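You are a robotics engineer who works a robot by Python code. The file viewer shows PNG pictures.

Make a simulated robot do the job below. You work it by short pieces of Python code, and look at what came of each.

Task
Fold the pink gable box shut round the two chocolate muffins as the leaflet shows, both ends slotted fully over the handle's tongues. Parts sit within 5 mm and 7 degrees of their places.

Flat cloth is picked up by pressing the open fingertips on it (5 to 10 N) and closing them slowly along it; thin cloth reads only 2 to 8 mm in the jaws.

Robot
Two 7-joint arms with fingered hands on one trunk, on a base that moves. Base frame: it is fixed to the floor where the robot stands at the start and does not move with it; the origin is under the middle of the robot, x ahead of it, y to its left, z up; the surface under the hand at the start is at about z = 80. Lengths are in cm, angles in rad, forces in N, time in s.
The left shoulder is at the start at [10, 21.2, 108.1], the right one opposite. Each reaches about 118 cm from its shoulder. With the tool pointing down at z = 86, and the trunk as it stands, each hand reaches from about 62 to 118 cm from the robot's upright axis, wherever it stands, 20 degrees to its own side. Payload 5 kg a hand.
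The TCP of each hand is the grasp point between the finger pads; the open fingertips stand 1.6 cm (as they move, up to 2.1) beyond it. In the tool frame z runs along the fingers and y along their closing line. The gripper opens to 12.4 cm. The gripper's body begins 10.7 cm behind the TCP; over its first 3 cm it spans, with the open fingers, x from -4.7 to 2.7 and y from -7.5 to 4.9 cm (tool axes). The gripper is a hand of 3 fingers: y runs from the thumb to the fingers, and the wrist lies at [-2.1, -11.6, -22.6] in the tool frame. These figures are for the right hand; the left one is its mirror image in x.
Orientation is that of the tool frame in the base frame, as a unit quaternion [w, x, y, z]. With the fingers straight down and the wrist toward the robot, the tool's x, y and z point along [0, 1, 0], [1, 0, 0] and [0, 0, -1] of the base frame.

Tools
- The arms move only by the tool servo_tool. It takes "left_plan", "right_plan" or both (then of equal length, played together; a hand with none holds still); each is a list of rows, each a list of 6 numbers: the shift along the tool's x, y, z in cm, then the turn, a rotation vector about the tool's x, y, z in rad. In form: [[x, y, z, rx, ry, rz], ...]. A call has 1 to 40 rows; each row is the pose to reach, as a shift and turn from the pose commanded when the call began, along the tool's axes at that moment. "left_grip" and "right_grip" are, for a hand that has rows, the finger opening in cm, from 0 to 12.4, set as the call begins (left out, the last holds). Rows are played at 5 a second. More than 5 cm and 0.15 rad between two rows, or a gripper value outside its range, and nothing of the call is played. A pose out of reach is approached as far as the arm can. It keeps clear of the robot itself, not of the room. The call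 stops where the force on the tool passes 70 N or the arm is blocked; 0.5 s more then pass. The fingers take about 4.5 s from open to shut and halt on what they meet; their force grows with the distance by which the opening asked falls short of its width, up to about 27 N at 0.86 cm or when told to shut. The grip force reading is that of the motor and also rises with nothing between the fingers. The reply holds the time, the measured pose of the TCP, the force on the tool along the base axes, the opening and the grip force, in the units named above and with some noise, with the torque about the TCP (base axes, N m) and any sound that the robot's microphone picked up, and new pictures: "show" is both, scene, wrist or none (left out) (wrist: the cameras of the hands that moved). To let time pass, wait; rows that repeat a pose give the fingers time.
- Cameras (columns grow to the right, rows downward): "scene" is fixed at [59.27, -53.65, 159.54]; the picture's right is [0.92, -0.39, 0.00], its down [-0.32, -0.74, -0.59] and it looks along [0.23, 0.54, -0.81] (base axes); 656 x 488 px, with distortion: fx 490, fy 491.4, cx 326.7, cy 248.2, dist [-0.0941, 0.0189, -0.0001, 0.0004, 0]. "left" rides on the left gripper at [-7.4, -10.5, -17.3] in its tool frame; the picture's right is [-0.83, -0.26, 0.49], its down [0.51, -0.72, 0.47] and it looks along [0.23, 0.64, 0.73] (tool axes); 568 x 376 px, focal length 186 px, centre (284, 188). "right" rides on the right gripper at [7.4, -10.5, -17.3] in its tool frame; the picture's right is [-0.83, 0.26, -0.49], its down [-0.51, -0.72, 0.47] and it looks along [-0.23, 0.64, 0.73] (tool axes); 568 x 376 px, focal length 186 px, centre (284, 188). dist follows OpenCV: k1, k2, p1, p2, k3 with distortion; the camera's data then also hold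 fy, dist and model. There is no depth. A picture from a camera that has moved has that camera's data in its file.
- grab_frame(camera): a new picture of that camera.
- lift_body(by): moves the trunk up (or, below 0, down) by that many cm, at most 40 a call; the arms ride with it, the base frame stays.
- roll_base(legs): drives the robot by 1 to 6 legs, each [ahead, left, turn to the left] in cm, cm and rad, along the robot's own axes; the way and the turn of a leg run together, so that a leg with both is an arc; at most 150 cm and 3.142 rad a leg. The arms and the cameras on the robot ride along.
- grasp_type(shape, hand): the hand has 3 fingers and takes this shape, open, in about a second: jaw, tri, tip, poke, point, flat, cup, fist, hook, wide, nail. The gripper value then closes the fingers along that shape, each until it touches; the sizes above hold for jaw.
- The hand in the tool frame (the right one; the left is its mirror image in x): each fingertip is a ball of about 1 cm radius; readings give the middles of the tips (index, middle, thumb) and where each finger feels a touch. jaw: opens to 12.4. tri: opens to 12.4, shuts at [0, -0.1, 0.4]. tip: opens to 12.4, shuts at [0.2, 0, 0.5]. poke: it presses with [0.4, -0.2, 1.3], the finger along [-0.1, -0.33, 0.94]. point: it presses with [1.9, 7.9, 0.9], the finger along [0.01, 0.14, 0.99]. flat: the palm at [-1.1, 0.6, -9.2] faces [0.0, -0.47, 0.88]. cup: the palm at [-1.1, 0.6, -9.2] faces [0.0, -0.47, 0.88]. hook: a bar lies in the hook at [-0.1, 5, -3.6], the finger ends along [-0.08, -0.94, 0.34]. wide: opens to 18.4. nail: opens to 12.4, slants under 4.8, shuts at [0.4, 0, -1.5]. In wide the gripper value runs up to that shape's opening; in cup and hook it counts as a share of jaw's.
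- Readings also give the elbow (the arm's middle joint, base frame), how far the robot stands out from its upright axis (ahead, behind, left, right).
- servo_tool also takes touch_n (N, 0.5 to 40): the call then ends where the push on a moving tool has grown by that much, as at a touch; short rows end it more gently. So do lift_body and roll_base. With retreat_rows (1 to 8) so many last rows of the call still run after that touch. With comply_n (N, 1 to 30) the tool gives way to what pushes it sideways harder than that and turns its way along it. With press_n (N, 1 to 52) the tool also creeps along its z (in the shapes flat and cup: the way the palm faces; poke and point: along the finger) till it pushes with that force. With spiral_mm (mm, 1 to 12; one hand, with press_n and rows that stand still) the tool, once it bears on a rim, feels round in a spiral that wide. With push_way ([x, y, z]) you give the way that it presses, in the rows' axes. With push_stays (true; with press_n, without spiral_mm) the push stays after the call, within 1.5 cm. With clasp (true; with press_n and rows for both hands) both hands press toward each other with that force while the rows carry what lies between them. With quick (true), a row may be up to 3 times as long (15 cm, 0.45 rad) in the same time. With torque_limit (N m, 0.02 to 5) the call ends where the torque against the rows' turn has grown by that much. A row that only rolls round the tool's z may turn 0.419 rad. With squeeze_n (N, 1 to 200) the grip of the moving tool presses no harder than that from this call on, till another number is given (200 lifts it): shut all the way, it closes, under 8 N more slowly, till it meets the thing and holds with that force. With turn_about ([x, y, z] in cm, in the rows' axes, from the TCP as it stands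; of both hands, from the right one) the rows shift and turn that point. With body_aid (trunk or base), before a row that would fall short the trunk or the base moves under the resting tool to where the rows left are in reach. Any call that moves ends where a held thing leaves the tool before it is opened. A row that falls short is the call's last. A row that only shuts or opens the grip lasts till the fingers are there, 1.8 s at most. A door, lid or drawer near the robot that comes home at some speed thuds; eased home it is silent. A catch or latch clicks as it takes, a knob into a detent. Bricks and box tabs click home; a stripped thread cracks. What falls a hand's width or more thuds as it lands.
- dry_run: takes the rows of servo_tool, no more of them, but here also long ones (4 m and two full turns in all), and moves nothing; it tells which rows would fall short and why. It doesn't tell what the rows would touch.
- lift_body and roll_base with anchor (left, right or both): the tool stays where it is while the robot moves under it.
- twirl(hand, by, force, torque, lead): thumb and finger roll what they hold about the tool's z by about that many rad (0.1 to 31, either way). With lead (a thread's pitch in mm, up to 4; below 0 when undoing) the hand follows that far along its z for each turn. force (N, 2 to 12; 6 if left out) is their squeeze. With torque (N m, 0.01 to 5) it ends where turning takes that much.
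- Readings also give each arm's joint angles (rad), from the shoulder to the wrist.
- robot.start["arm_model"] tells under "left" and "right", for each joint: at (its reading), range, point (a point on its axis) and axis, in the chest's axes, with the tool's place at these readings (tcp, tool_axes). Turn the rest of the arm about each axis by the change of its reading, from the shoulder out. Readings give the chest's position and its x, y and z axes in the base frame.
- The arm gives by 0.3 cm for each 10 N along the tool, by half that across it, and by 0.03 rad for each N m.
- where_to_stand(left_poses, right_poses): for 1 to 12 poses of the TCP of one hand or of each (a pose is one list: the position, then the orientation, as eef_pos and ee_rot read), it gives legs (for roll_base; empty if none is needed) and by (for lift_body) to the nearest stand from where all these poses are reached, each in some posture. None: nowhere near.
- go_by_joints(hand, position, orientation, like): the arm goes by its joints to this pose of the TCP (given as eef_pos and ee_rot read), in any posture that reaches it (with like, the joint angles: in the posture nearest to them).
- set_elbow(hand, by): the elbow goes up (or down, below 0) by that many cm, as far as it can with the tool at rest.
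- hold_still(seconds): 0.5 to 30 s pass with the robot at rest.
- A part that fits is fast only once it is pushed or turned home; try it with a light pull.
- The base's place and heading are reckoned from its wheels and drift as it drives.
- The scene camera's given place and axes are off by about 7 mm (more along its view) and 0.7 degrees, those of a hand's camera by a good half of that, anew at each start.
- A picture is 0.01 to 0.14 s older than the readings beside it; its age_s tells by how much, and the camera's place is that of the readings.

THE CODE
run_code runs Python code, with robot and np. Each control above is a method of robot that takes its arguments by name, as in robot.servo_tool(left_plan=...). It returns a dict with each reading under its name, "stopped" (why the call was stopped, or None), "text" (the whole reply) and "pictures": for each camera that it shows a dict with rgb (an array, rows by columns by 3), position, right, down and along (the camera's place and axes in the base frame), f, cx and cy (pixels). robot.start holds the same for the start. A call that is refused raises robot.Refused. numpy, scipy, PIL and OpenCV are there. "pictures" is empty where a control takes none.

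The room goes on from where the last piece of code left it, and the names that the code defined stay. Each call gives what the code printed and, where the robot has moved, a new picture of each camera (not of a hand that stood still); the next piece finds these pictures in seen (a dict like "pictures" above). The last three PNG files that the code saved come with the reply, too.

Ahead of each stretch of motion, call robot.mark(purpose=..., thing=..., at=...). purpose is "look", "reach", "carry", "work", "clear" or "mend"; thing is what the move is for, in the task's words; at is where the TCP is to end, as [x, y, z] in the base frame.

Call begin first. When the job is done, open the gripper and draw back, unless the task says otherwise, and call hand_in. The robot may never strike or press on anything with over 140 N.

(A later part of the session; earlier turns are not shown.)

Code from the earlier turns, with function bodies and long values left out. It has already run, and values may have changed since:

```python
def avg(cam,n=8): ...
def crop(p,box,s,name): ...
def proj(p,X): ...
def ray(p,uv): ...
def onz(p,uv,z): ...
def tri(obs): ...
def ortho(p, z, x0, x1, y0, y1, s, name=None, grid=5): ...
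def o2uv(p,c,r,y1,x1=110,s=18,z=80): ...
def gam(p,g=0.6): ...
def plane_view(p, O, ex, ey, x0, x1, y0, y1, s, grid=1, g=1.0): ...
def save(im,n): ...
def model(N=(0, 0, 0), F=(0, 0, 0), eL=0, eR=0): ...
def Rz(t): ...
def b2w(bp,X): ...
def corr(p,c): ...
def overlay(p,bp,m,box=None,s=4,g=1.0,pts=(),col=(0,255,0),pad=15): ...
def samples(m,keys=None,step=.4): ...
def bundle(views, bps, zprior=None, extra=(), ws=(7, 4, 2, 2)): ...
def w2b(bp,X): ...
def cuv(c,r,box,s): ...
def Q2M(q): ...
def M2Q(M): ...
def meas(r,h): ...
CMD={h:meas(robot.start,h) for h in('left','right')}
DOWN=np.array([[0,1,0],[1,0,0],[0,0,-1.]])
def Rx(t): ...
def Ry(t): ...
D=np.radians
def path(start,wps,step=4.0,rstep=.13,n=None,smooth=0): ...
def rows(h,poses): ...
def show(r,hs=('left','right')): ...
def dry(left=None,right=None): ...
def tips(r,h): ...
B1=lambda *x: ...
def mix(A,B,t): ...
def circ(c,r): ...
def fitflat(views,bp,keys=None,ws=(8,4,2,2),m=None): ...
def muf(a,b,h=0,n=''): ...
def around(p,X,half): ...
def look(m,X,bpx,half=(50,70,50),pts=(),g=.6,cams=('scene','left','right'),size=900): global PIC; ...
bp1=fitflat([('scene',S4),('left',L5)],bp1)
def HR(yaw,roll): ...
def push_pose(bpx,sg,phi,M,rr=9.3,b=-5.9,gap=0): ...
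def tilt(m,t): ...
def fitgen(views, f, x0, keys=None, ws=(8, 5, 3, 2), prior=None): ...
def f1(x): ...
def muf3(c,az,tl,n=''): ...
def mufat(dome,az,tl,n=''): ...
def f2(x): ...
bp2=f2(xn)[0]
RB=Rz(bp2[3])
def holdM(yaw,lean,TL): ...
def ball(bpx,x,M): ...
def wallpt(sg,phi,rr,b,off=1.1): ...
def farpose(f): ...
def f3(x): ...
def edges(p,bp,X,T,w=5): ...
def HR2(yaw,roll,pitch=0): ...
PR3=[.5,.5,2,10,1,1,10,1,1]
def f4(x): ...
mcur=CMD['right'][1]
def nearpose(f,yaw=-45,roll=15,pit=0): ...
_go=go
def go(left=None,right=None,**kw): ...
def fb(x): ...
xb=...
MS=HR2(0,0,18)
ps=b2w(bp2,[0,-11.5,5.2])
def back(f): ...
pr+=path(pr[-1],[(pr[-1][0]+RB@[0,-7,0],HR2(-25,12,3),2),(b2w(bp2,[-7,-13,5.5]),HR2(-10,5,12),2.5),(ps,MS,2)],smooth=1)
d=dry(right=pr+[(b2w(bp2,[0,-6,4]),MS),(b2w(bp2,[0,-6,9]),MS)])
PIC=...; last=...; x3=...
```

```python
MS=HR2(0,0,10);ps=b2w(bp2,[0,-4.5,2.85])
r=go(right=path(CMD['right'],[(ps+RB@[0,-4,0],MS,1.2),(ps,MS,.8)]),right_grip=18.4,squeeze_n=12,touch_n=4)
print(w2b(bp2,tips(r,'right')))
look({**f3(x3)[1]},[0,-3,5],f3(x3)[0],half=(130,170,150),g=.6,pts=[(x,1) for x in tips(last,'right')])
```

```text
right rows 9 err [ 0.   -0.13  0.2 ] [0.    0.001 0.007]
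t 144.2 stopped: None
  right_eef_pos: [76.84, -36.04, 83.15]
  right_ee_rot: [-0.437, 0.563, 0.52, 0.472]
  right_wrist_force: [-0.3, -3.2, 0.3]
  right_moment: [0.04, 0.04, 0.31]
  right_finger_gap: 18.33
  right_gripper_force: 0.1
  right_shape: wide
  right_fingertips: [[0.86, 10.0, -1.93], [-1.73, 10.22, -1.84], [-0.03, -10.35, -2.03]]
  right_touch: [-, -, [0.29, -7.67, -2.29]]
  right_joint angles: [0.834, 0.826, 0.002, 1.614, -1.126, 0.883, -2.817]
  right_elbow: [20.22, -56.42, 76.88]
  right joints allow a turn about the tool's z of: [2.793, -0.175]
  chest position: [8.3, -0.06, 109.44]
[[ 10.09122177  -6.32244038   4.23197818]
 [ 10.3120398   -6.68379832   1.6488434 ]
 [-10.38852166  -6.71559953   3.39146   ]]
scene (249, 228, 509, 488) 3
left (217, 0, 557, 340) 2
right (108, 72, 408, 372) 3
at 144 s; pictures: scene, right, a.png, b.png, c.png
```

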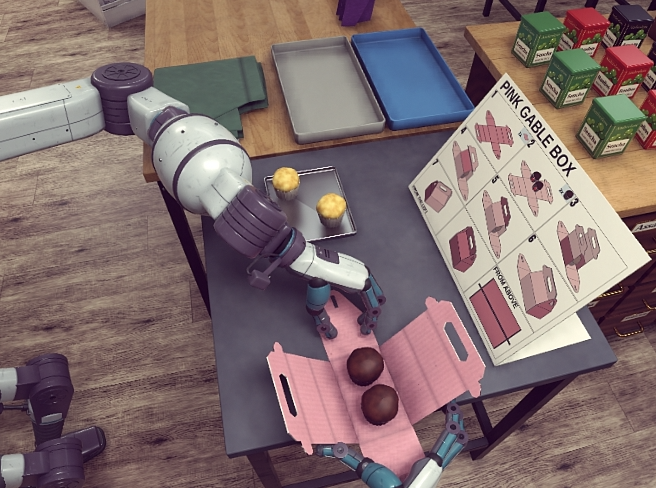

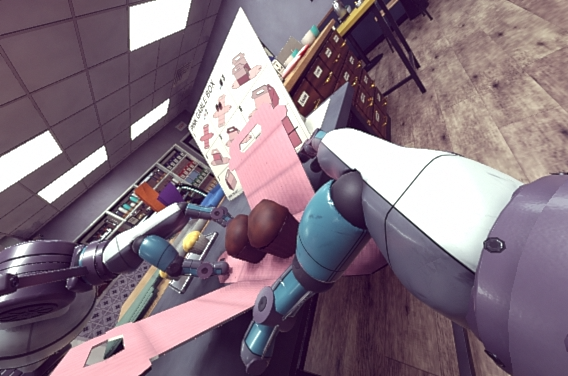

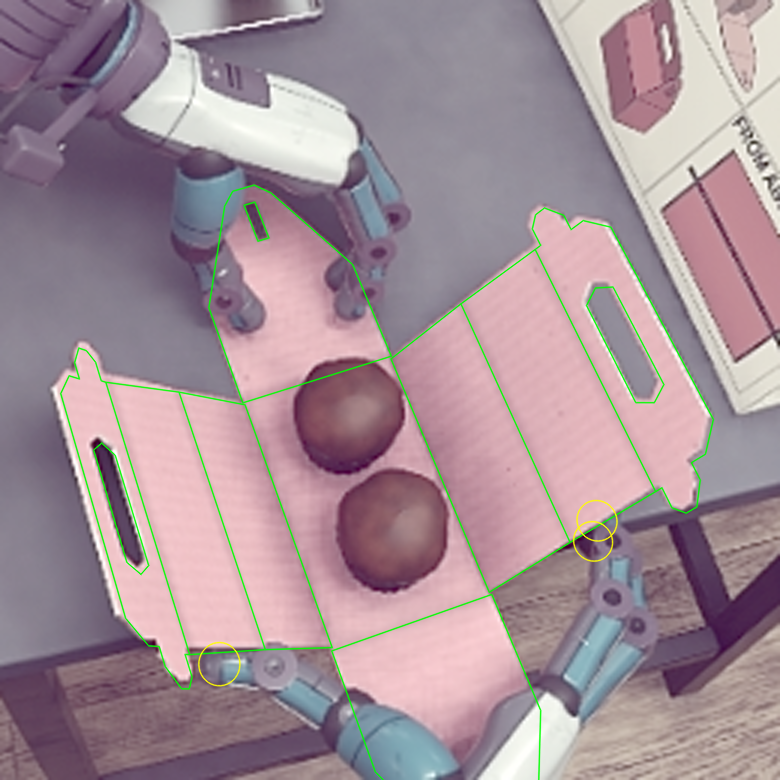

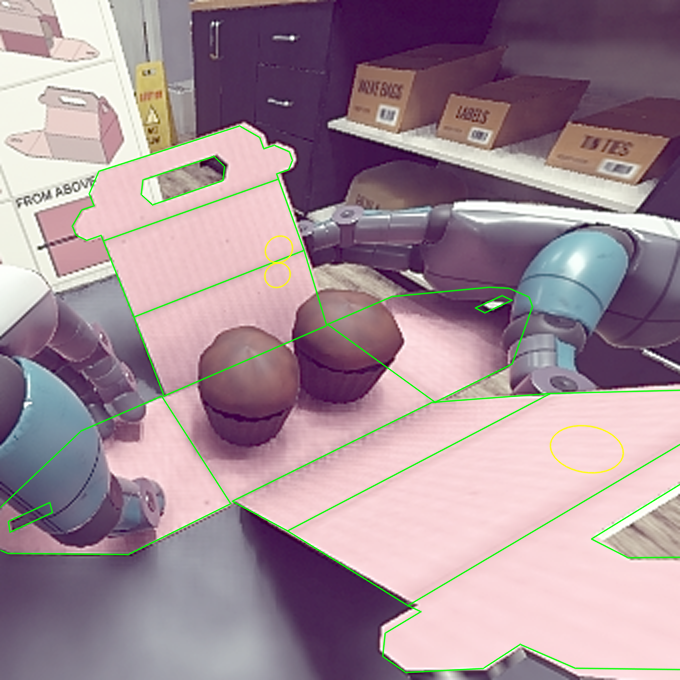

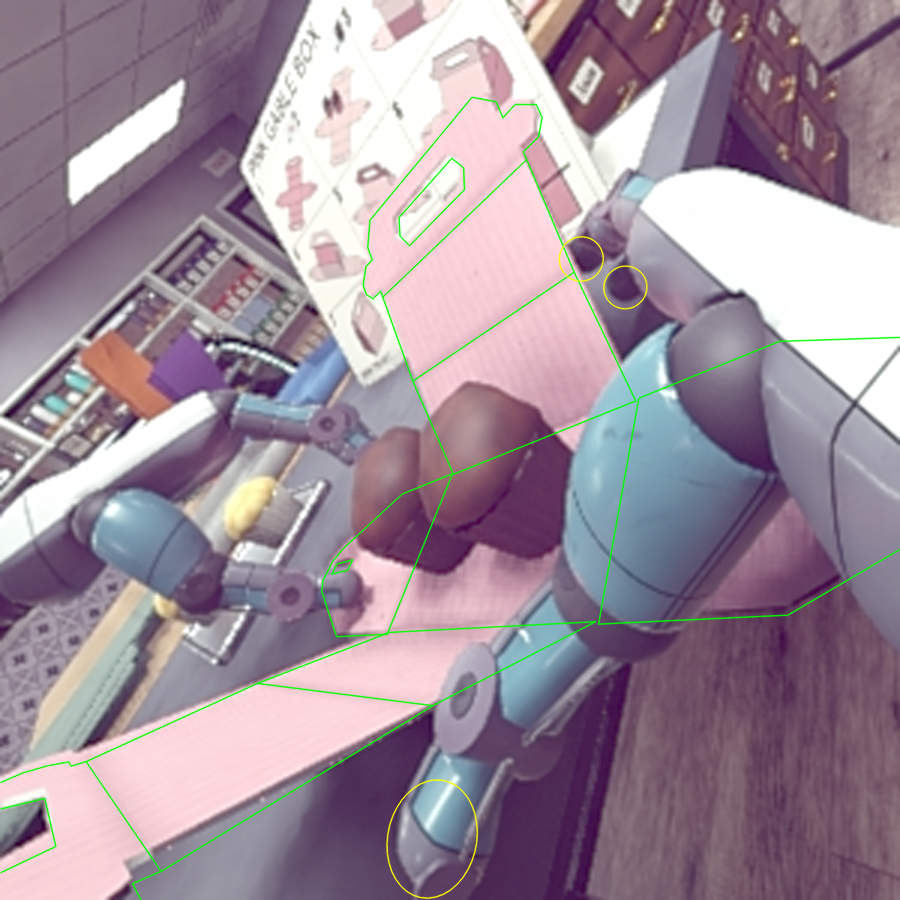

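```python
robot.mark(purpose='work',thing='pink gable box',at=b2w(bp2,[0,-5.7,8.3]).tolist())
B=lambda *x:b2w(bp2,x)
r=go(right=path(CMD['right'],[(B(-.2,-4.85,2.7),MS,.4),(B(-1.9,-4.8,2.6),MS,.6),(B(-1.9,-3.5,2.6),MS,.5)]),touch_n=4,quiet=True)
print(r['stopped'],r['right_wrist_force'],r.get('right_touch'))
if not r['stopped'] and abs(r['right_wrist_force'][1])<2:
    r=go(right=path(CMD['right'],[(B(-1.7,-3.6,2.7),MS),(B(0,-4.6,4.2),MS)],n=10),right_grip=12.6)
print(w2b(bp2,tips(r,'right')))
look(model(N=(68,68,68),F=(68,68,68)),[0,-3,5],bp2,half=(130,170,150),g=.6,pts=[(x,1) for x in tips(last,'right')])
```

```text
right rows 7 err [ 0.02  0.27 -0.07] [ 0.003 -0.001 -0.002]
None [0.9, -0.5, 0.1] [[1.6, 8.63, -4.01], None, None]
right rows 10 err [ 0.17 -0.13  0.01] [ 0.001 -0.    -0.   ]
t 148.8 stopped: None
  right_eef_pos: [77.0, -36.14, 84.3]
  right_ee_rot: [-0.435, 0.564, 0.518, 0.474]
  right_wrist_force: [0.0, -1.7, -0.5]
  right_moment: [0.02, -0.04, 0.0]
  right_finger_gap: 14.46
  right_gripper_force: 5.3
  right_shape: wide
  right_fingertips: [[0.77, 8.68, -0.78], [-1.59, 7.1, 0.36], [-0.02, -8.15, -0.38]]
  right_touch: [[1.54, 7.65, -2.69], -, [0.54, -7.01, -2.46]]
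  right_joint angles: [0.838, 0.838, 0.005, 1.632, -1.133, 0.873, -2.789]
  right_elbow: [19.8, -57.08, 77.69]
  right joints allow a turn about the tool's z of: [2.793, -0.175]
  chest position: [8.31, -0.04, 109.44]
[[ 8.91818749 -5.35526657  5.11406802]
 [ 7.32910448 -4.6345177   2.57599031]
 [-8.01972718 -5.09330142  4.2549674 ]]
scene (249, 228, 509, 488) 3
left (217, 0, 557, 340) 2
right (117, 76, 417, 376) 3
at 149 s; pictures: scene, right, a.png, b.png, c.png
```

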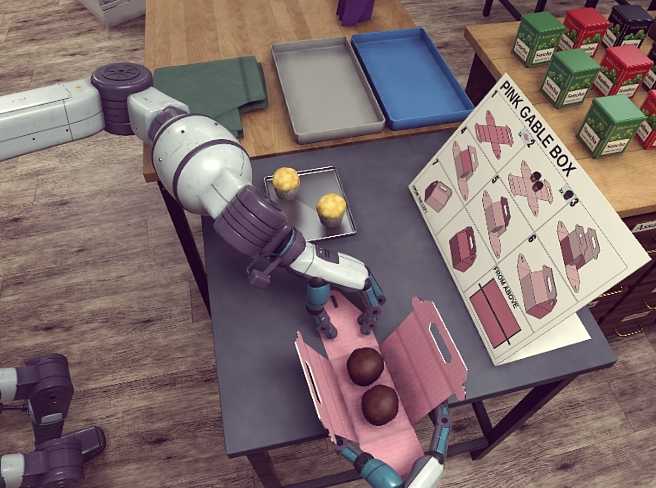

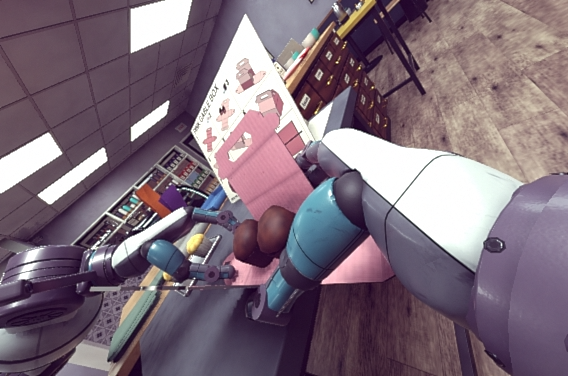

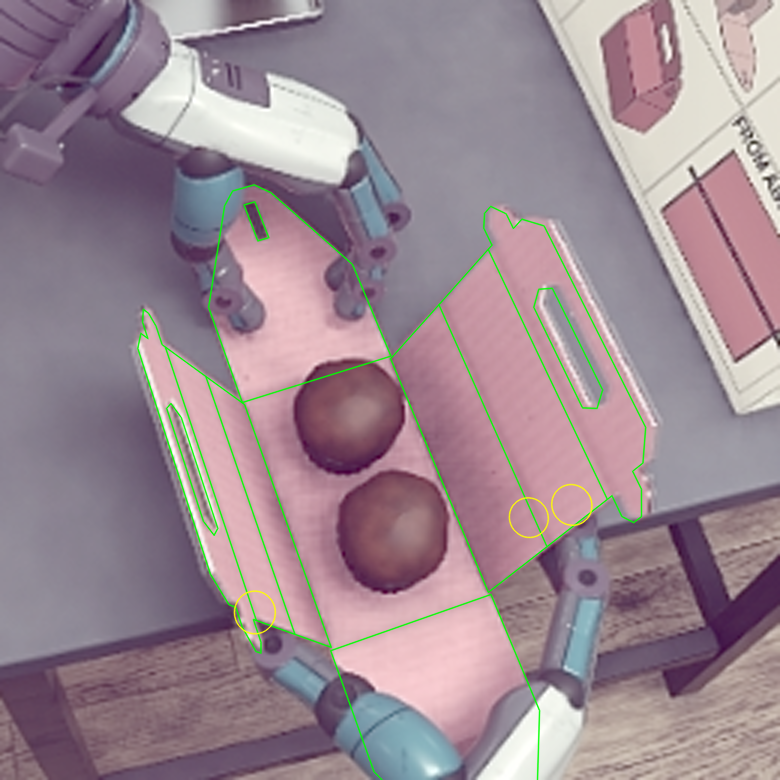

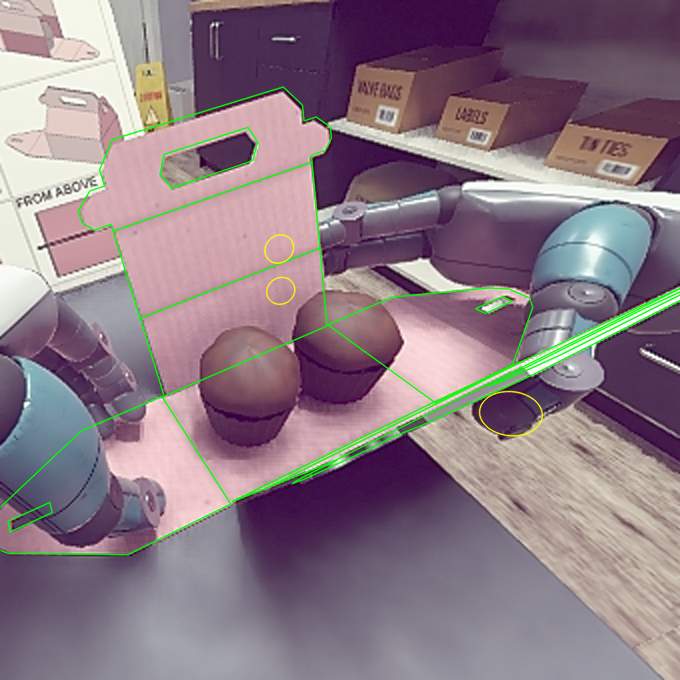

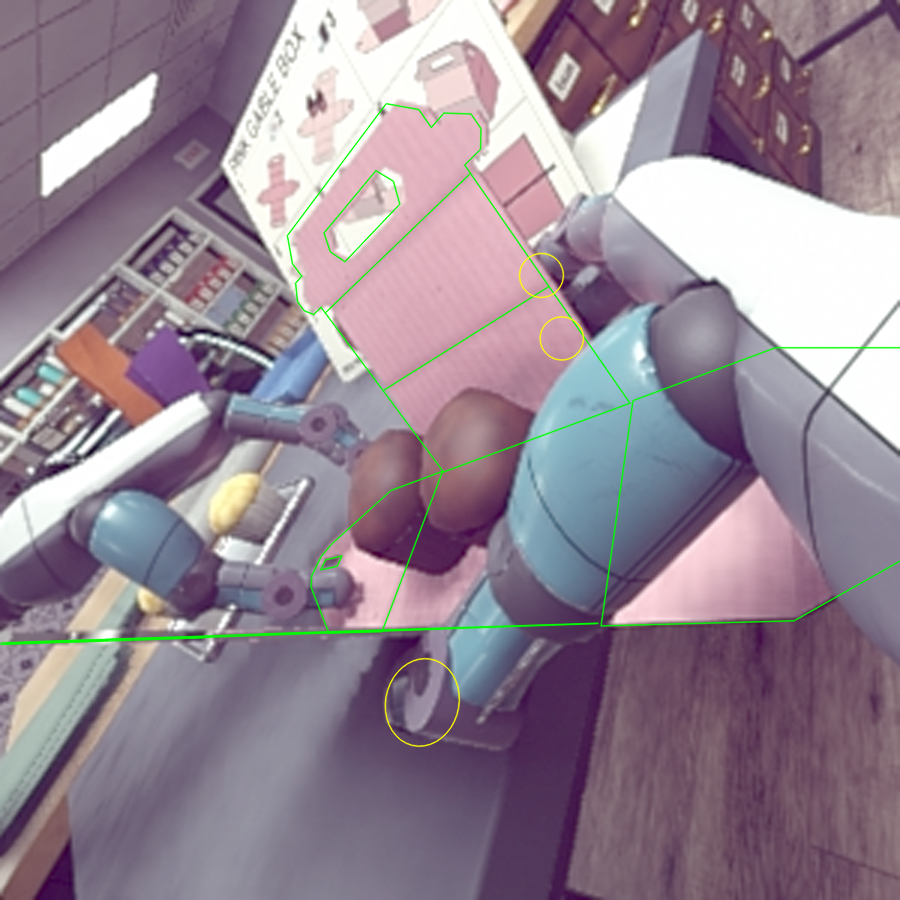

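```python
r=go(right=path(CMD['right'],[(B(0,-5.8,5.2),MS),(B(-.1,-5.9,7.0),MS)],n=12),right_grip=8.6)
print(w2b(bp2,tips(r,'right')))
look(model(N=(90,90,90),F=(90,90,90)),[0,-3,5],bp2,half=(130,170,150),g=.6,pts=[(x,1) for x in tips(last,'right')])
```

```text
right rows 12 err [0.09 0.02 0.05] [ 0.001 -0.    -0.   ]
t 152.4 stopped: None
  right_eef_pos: [76.71, -37.27, 87.12]
  right_ee_rot: [-0.435, 0.564, 0.518, 0.474]
  right_wrist_force: [-0.7, -0.6, -0.5]
  right_moment: [-0.02, -0.02, 0.0]
  right_finger_gap: 9.32
  right_gripper_force: 12.5
  right_shape: wide
  right_fingertips: [[0.82, 5.44, 0.74], [-1.52, 4.3, 0.53], [-0.05, -4.9, 0.48]]
  right_touch: [-, [-1.65, 3.59, 0.51], [-0.25, -3.83, 0.63]]
  right_joint angles: [0.852, 0.873, 0.021, 1.642, -1.122, 0.887, -2.752]
  right_elbow: [20.17, -57.97, 78.9]
  right joints allow a turn about the tool's z of: [2.793, -0.175]
  chest position: [8.31, -0.04, 109.44]
[[ 5.46356378 -4.99721253  7.73669615]
 [ 4.31701338 -5.61138579  5.45293939]
 [-4.94270948 -5.40440853  6.91535301]]
scene (249, 228, 509, 488) 3
left (217, 0, 557, 340) 2
right (129, 76, 429, 376) 3
at 153 s; pictures: scene, right, a.png, b.png, c.png
```

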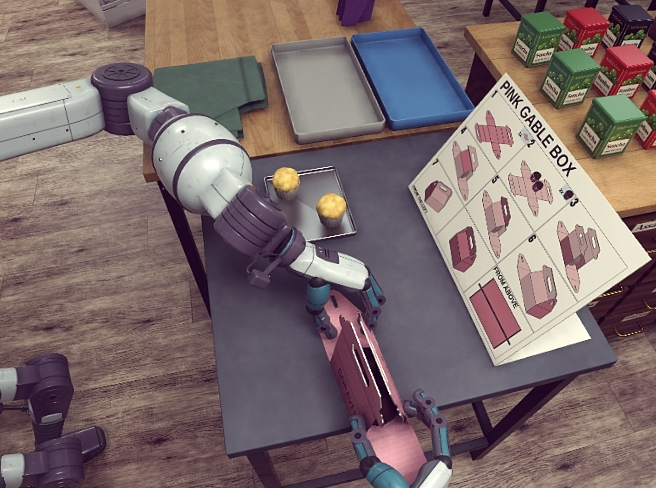

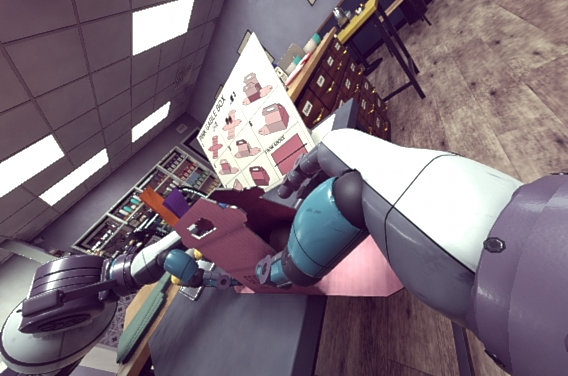

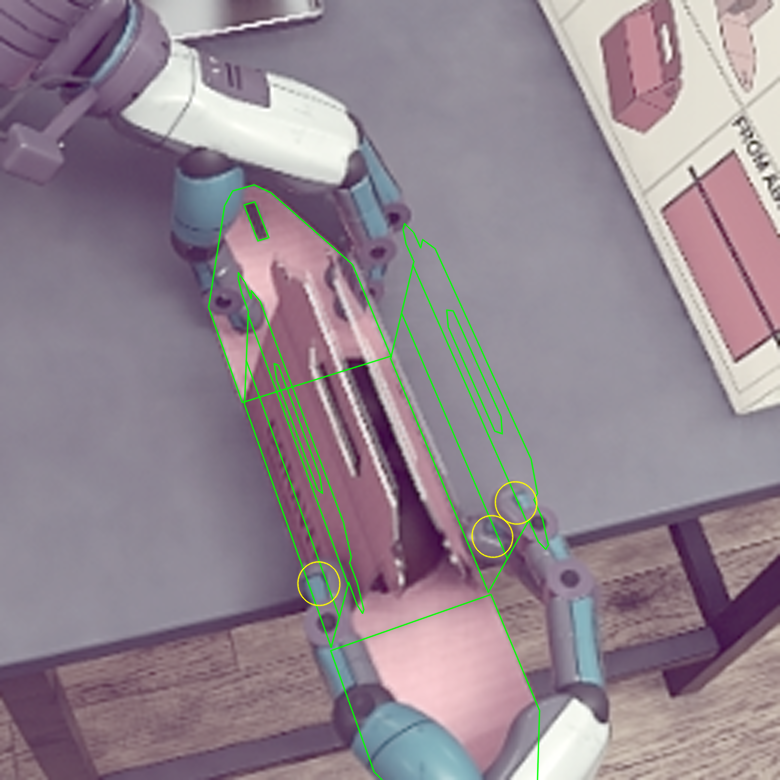

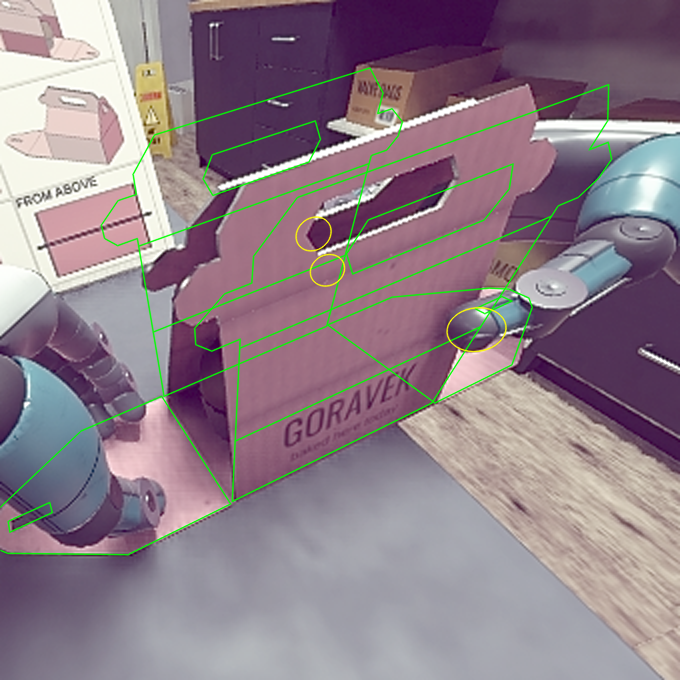

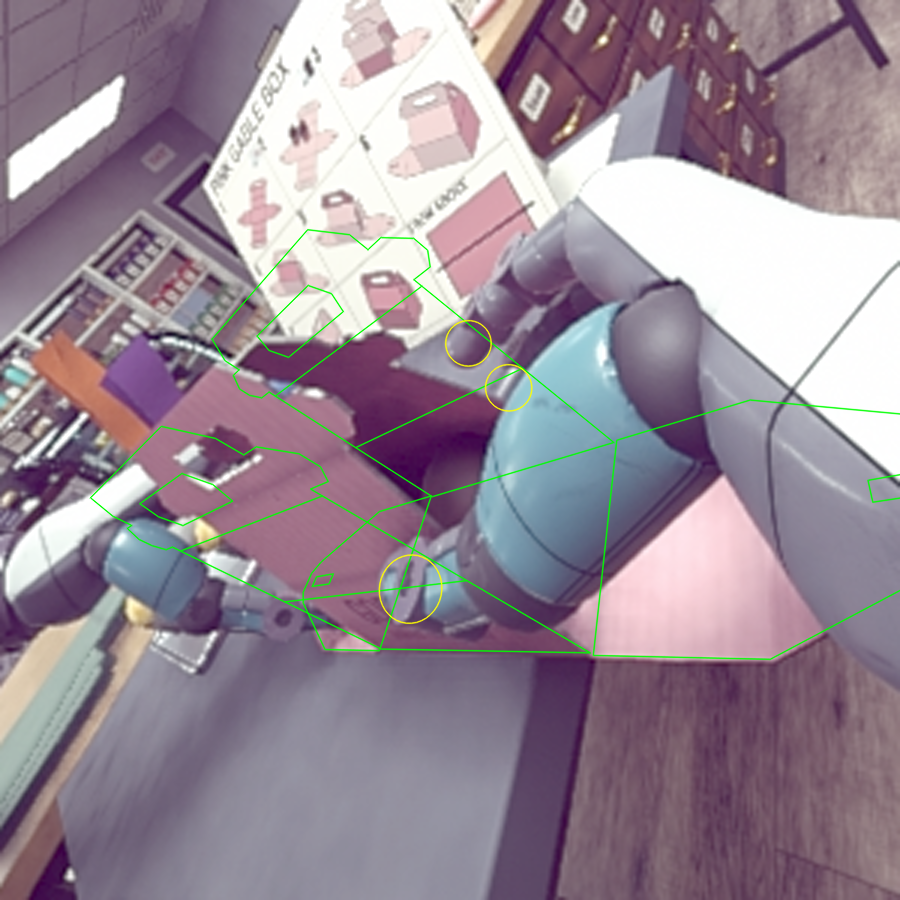

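```python
MD=RB@DOWN
pt=B(-.1,4.6,12.2)+[0,0,.45+.2]
robot.mark(purpose='reach',thing="box's handle",at=pt.tolist())
CMD['left']=meas(last,'left');p0,m0=CMD['left']
pl=path(CMD['left'],[(p0+[0,0,1.4],m0,.7),(p0+[0,0,6],m0,2),(B(-.1,11,12.6),mix(m0,MD,.7),2),(pt,MD,1.3)],smooth=1)
d=dry(left=pl)
if 'every row' in d['text']:
    r=go(left=pl[:2],quiet=True)
    r=go(left=pl[2:],left_grip=6.8);show(r,['right'])
print(w2b(bp2,tips(r,'left')))
look(model(N=(100,102,102),F=(104,104,104)),[0,0,8],bp2,half=(90,150,150),g=.6,pts=[(x,1) for x in tips(last,'left')])
```

```text
every row is in reach
left fingertips at the last pose, as now bent (base frame): [[80.3, -28.1, 91.8], [80.5, -25.7, 91.9], [74.6, -26.8, 91.9]]
left rows 2 err [-0.15 -0.15 -0.57] [-0.001  0.005  0.002]
left rows 10 err [-0.04 -0.04 -0.46] [0.001 0.001 0.002]
t 156.8 stopped: None
  left_eef_pos: [77.47, -26.93, 92.43]
  left_ee_rot: [-0.001, 0.736, 0.677, 0.0]
  left_wrist_force: [-0.4, -0.1, -1.2]
  left_moment: [0.0, -0.04, -0.01]
  left_finger_gap: 6.52
  left_gripper_force: 0.1
  left_shape: jaw
  left_fingertips: [[-0.95, 4.3, 0.5], [1.47, 4.44, 0.54], [-0.08, -4.49, 0.38]]
  left_joint angles: [2.25, 0.038, -1.482, 1.496, 0.979, -1.532, 1.36]
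  left_elbow: [57.72, 19.4, 110.52]
  left joints allow a turn about the tool's z of: [2.618, -1.571]
  chest position: [8.36, 0.06, 109.43]
t 156.8 stopped: None
  right_eef_pos: [76.82, -37.23, 87.11]
  right_ee_rot: [-0.435, 0.564, 0.518, 0.474]
  right_wrist_force: [-0.3, -0.6, 0.4]
  right_moment: [-0.01, 0.0, 0.02]
  right_finger_gap: 7.07
  right_gripper_force: 0.3
  right_shape: wide
  right_fingertips: [[0.89, 5.0, 0.49], [-1.61, 3.52, 0.57], [0.03, -4.84, 0.47]]
  right_touch: [-, [-1.81, 2.64, 0.61], [-0.19, -3.91, 0.37]]
  right_joint angles: [0.852, 0.871, 0.019, 1.641, -1.122, 0.887, -2.754]
  right_elbow: [20.07, -57.87, 79.17]
  left joints allow a turn about the tool's z of: [2.618, -1.571]
  chest position: [8.36, 0.06, 109.43]
[[ 4.19430658  3.61342864 11.88341226]
 [ 4.33104143  6.0492852  11.84624526]
 [-4.65352329  4.47392858 12.0183914 ]]
scene (283, 284, 463, 464) 5
left (175, 69, 475, 369) 3
right (96, 76, 396, 376) 3
at 157 s; pictures: scene, left, a.png, b.png, c.png
```

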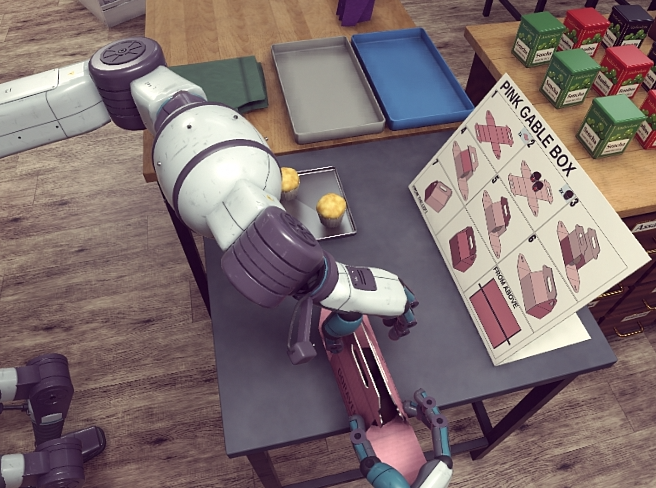

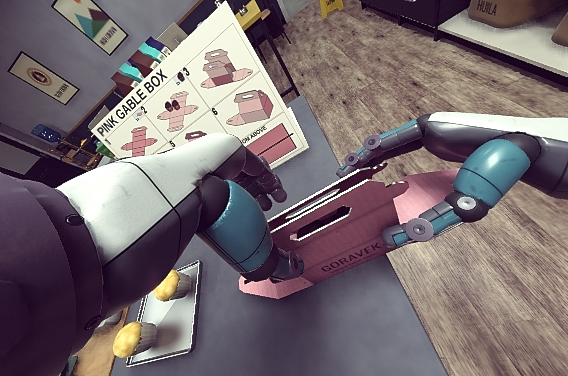

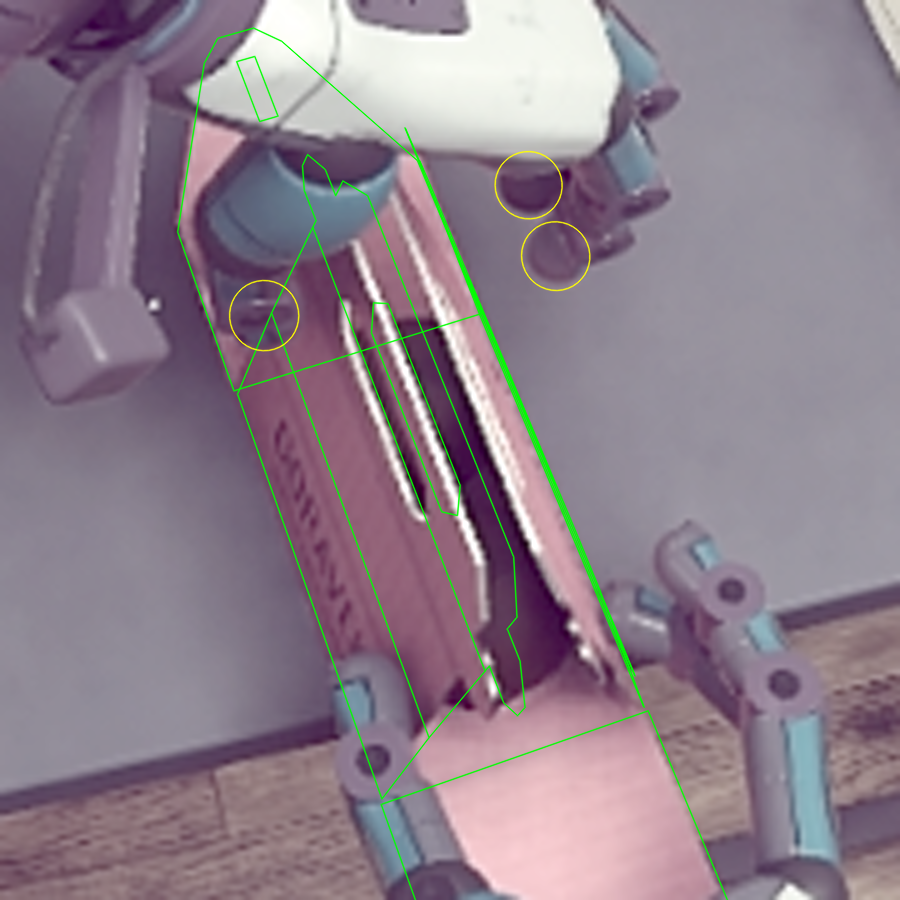

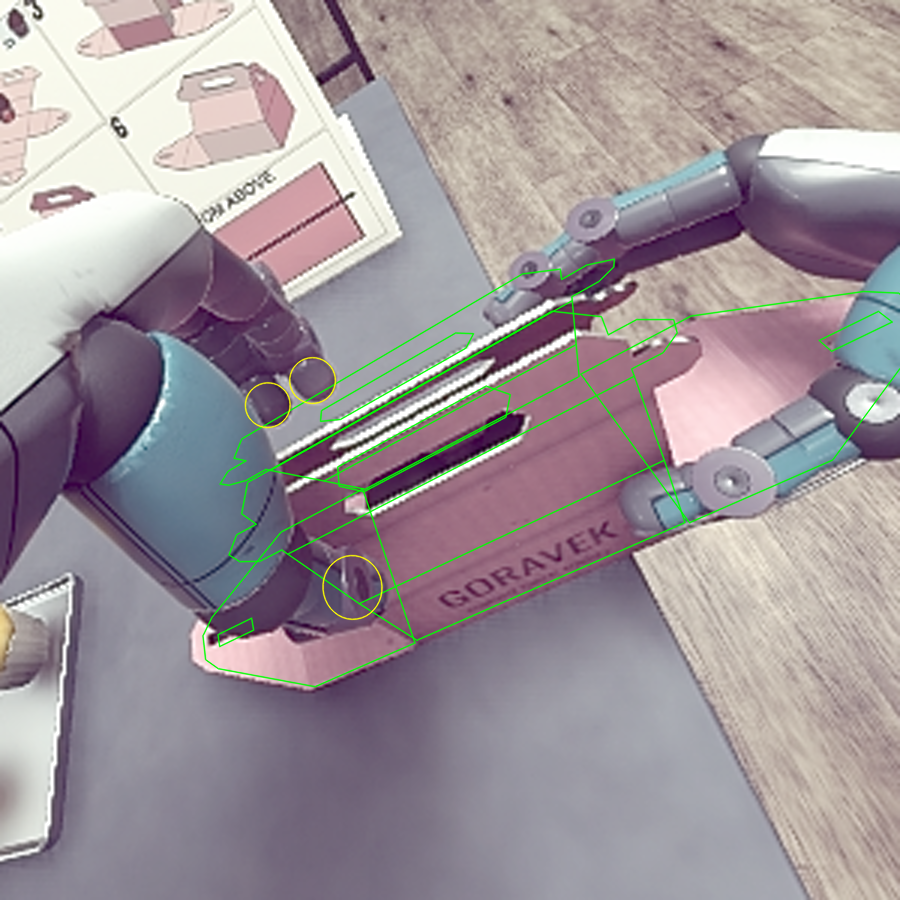

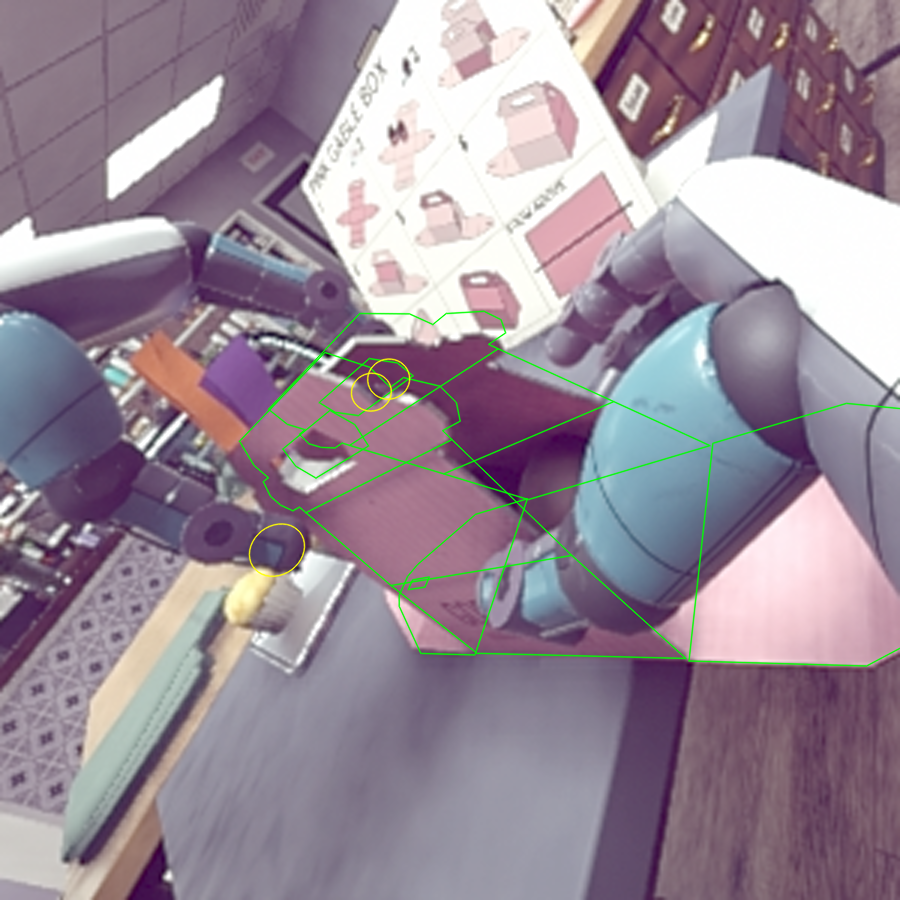

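```python
robot.mark(purpose='work',thing="box's handle",at=B(0,4.6,11).tolist())
p0,m0=CMD['left']
r=go(left=[(p0+RB@[.15,0,.15],m0)]*4+path((p0+RB@[.15,0,.15],m0),[(p0+RB@[.2,0,-.25],m0)],n=10),left_grip=0,squeeze_n=16);show(r,['right'])
print(w2b(bp2,tips(r,'left')))
look(model(N=(107,117,90),F=(107,117,90)),[0,0,8],bp2,half=(90,120,150),g=.6,pts=[(x,1) for x in tips(last,'left')])
```

```text
left rows 14 err [ 0.02 -0.05 -0.66] [ 0.     0.003 -0.001]
t 159.8 stopped: stopped in row 14 (right hand): the held thing left the tool; the commanded pose is now the measured one
  left_eef_pos: [77.73, -26.96, 91.98]
  left_ee_rot: [-0.001, 0.737, 0.676, -0.001]
  left_wrist_force: [-0.4, 0.7, 0.1]
  left_moment: [0.04, -0.01, -0.01]
  left_finger_gap: 0.97
  left_gripper_force: 16.4
  left_shape: jaw
  left_fingertips: [[-0.85, 0.16, 0.12], [1.68, 0.22, 0.23], [-0.03, -2.19, 0.13]]
  left_touch: [[-0.75, -0.61, 0.41], [1.61, -0.64, 0.41], [-0.03, -1.34, 0.12]]
  left_joint angles: [2.244, 0.038, -1.484, 1.492, 0.972, -1.525, 1.358]
  left_elbow: [57.81, 19.47, 110.22]
  left joints allow a turn about the tool's z of: [2.618, -1.571]
  chest position: [8.38, 0.06, 109.42]
  stopped in row 14 (right hand): the held thing left the tool; the commanded pose is now the measured one
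t 159.8 stopped: stopped in row 14 (right hand): the held thing left the tool; the commanded pose is now the measured one
  right_eef_pos: [76.82, -37.24, 87.09]
  right_ee_rot: [-0.435, 0.565, 0.517, 0.473]
  right_wrist_force: [0.2, -0.8, -0.5]
  right_moment: [-0.02, 0.06, 0.0]
  right_finger_gap: 7.97
  right_gripper_force: 0.0
  right_shape: wide
  right_fingertips: [[0.92, 4.98, 0.54], [-1.59, 5.0, 0.47], [-0.05, -5.12, 0.39]]
  right_joint angles: [0.852, 0.871, 0.019, 1.641, -1.122, 0.887, -2.754]
  right_elbow: [20.07, -57.87, 79.17]
  left joints allow a turn about the tool's z of: [2.618, -1.571]
  chest position: [8.38, 0.06, 109.42]
  stopped in row 14 (right hand): the held thing left the tool; the commanded pose is now the measured one
[[ 0.28878751  3.69805832 11.82027541]
 [ 0.35175979  6.24425246 11.7090869 ]
 [-2.07540988  4.52602625 11.81679329]]
scene (283, 284, 463, 464) 5
left (205, 98, 445, 338) 3
right (96, 76, 396, 376) 3
at 160 s; pictures: scene, right, left, a.png, b.png, c.png
```

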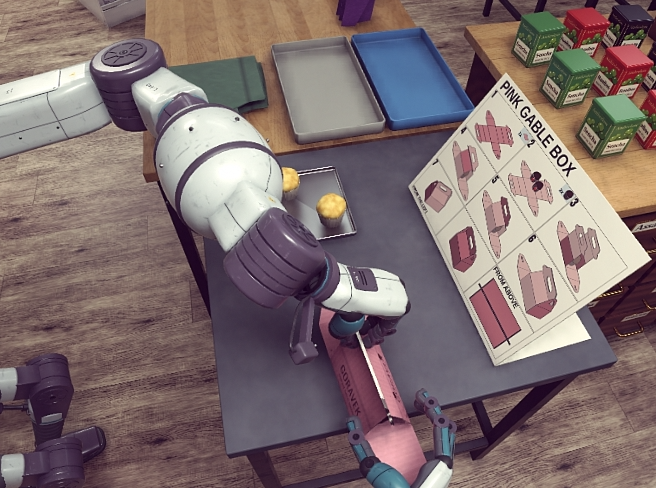

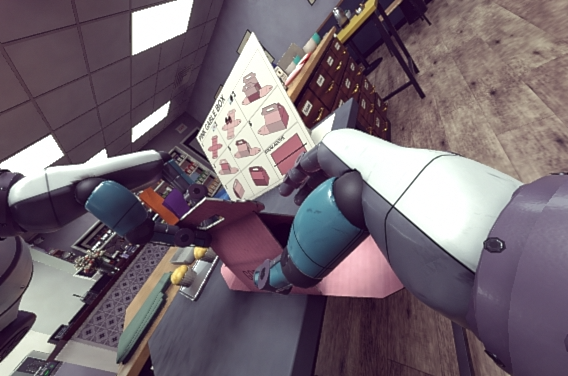

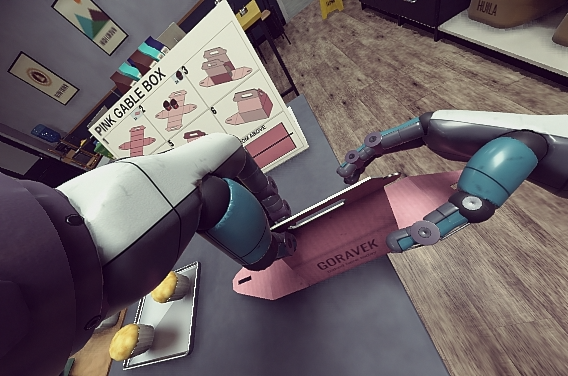

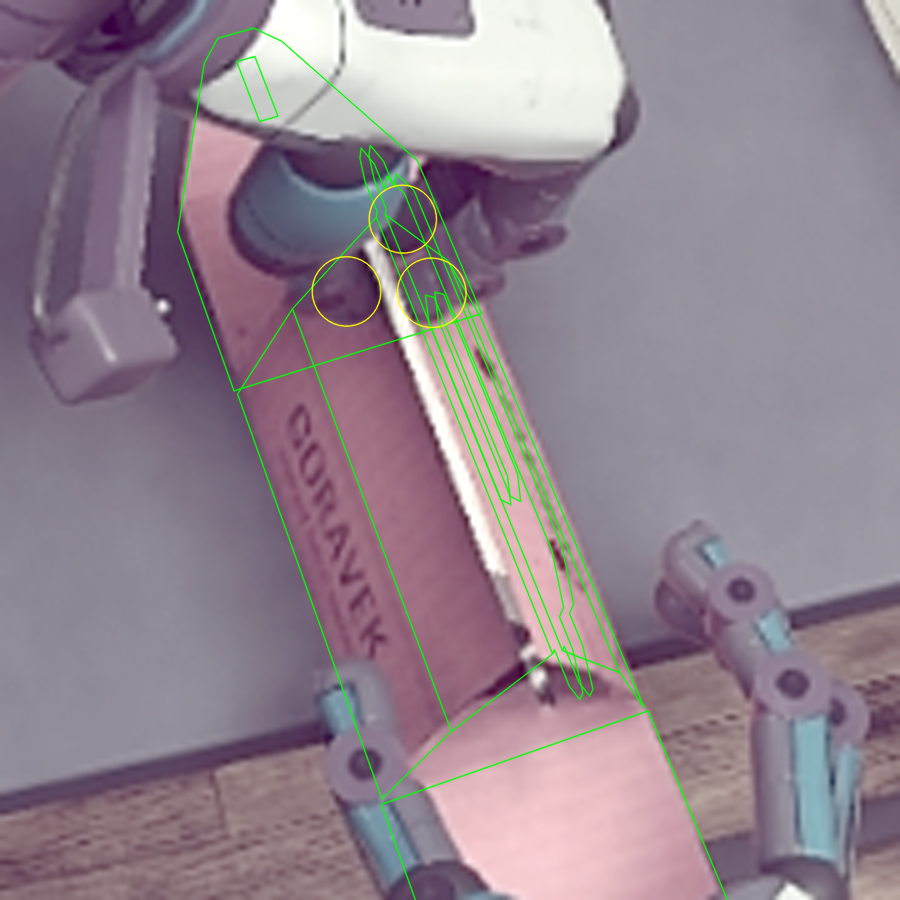

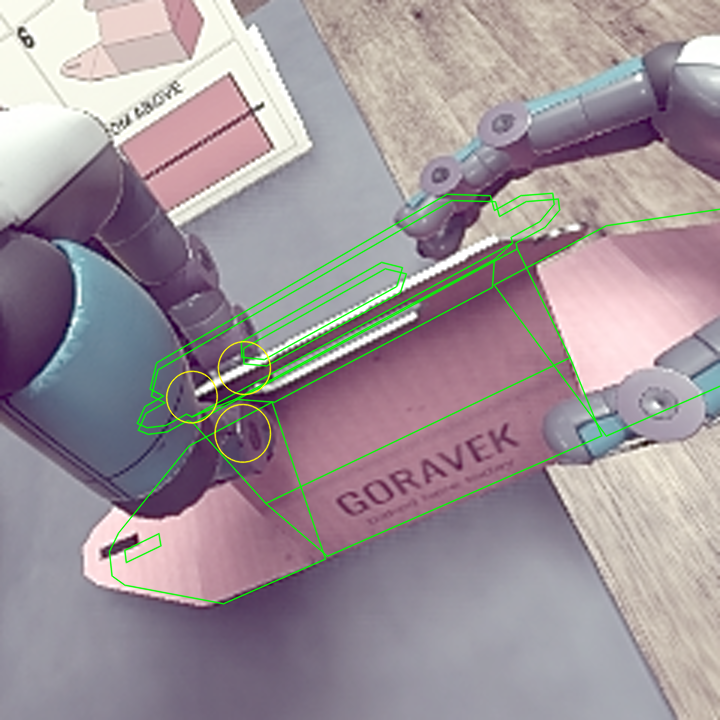

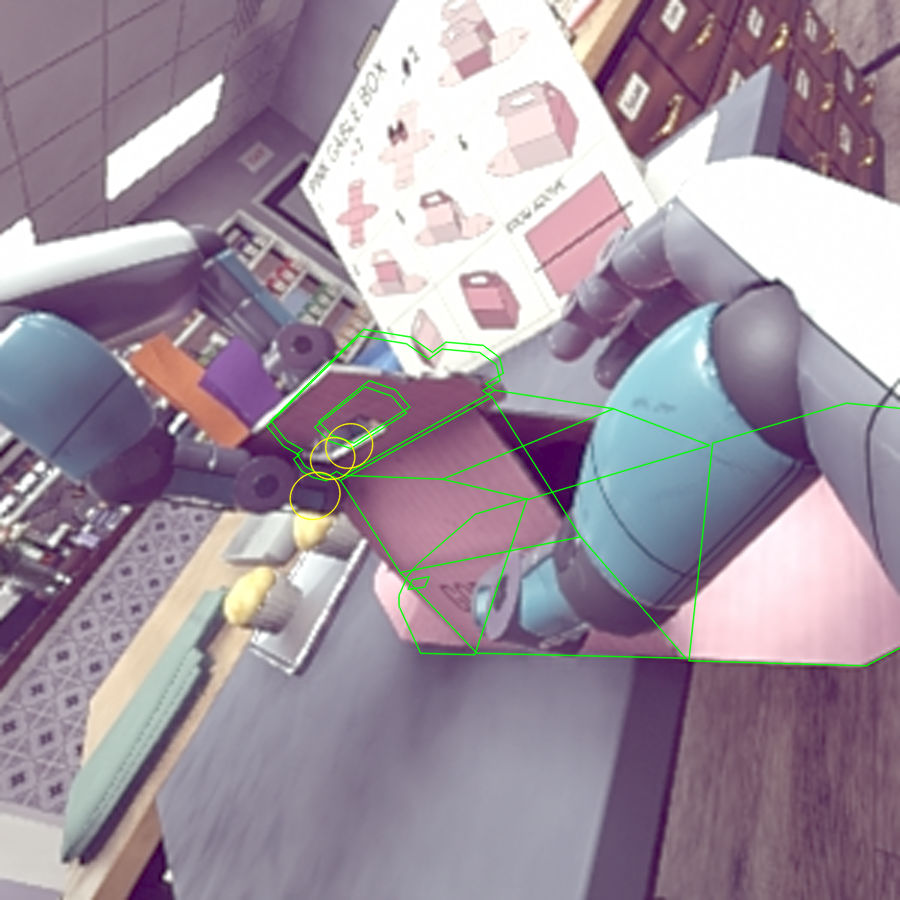

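```python
CMD['right']=meas(last,'right');CMD['left']=meas(last,'left')
ME=HR2(0,50,8);pe=B(0,-24.5,3.5)
p0,m0=CMD['left'];q0,n0=CMD['right']
pr=path(CMD['right'],[(q0+RB@[0,-5,0],n0,1.3),(B(0,-19,6.5),mix(n0,ME,.7),2.2),(pe,ME,2)],smooth=1)
r=go(left=path(CMD['left'],[(p0+RB@[.75,0,-.15],m0)],n=6),right=pr,right_grip=10);
print(w2b(bp2,tips(r,'left')))
look(model(N=(105,120,90),F=(105,120,90)),[0,-3,7],bp2,half=(90,120,80),g=.6,pts=[(x,1) for x in tips(last,'left')])
```

```text
left rows 12 err [ 0.07 -0.02  0.11] [-0.001 -0.001  0.   ]
right rows 12 err [ 0.03 -0.03  0.04] [ 0.004  0.    -0.001]
t 163.6 stopped: None
  left_eef_pos: [78.55, -27.04, 91.94]
  left_ee_rot: [0.0, 0.737, 0.676, -0.001]
  left_wrist_force: [0.3, -0.2, -0.6]
  left_moment: [-0.04, -0.02, 0.01]
  left_finger_gap: 0.11
  left_gripper_force: 15.9
  left_shape: jaw
  left_fingertips: [[-0.93, -0.17, 0.39], [1.6, -0.16, 0.31], [0.02, -2.11, 0.28]]
  left_touch: [[-0.92, -0.94, 0.38], [1.61, -0.8, 0.37], [0.06, -1.25, 0.21]]
  left_joint angles: [2.241, 0.035, -1.484, 1.473, 0.969, -1.515, 1.344]
  left_elbow: [57.98, 19.21, 110.32]
  right_eef_pos: [75.18, -55.74, 83.63]
  right_ee_rot: [-0.608, 0.719, 0.227, 0.251]
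  right_wrist_force: [0.2, -0.5, -0.6]
  right_moment: [0.0, 0.0, -0.03]
  right_finger_gap: 9.92
  right_gripper_force: 0.0
  right_shape: wide
  right_fingertips: [[0.86, 5.93, 0.51], [-1.56, 5.99, 0.47], [-0.01, -6.21, 0.35]]
  right_joint angles: [1.063, 1.154, -0.23, 1.264, -1.089, 1.312, -2.149]
  right_elbow: [21.48, -64.38, 91.49]
  left joints allow a turn about the tool's z of: [2.618, -1.571]
  right joints allow a turn about the tool's z of: [1.047, -0.873]
  chest position: [8.36, 0.07, 109.43]
[[ 0.78551774  3.60732284 11.51024258]
 [ 0.79858829  6.15370324 11.58699086]
 [-1.16572321  4.56582187 11.62218035]]
scene (290, 305, 470, 485) 5
left (232, 95, 472, 335) 3
right (114, 199, 274, 359) 5
at 164 s; pictures: scene, right, left, a.png, b.png, c.png
```

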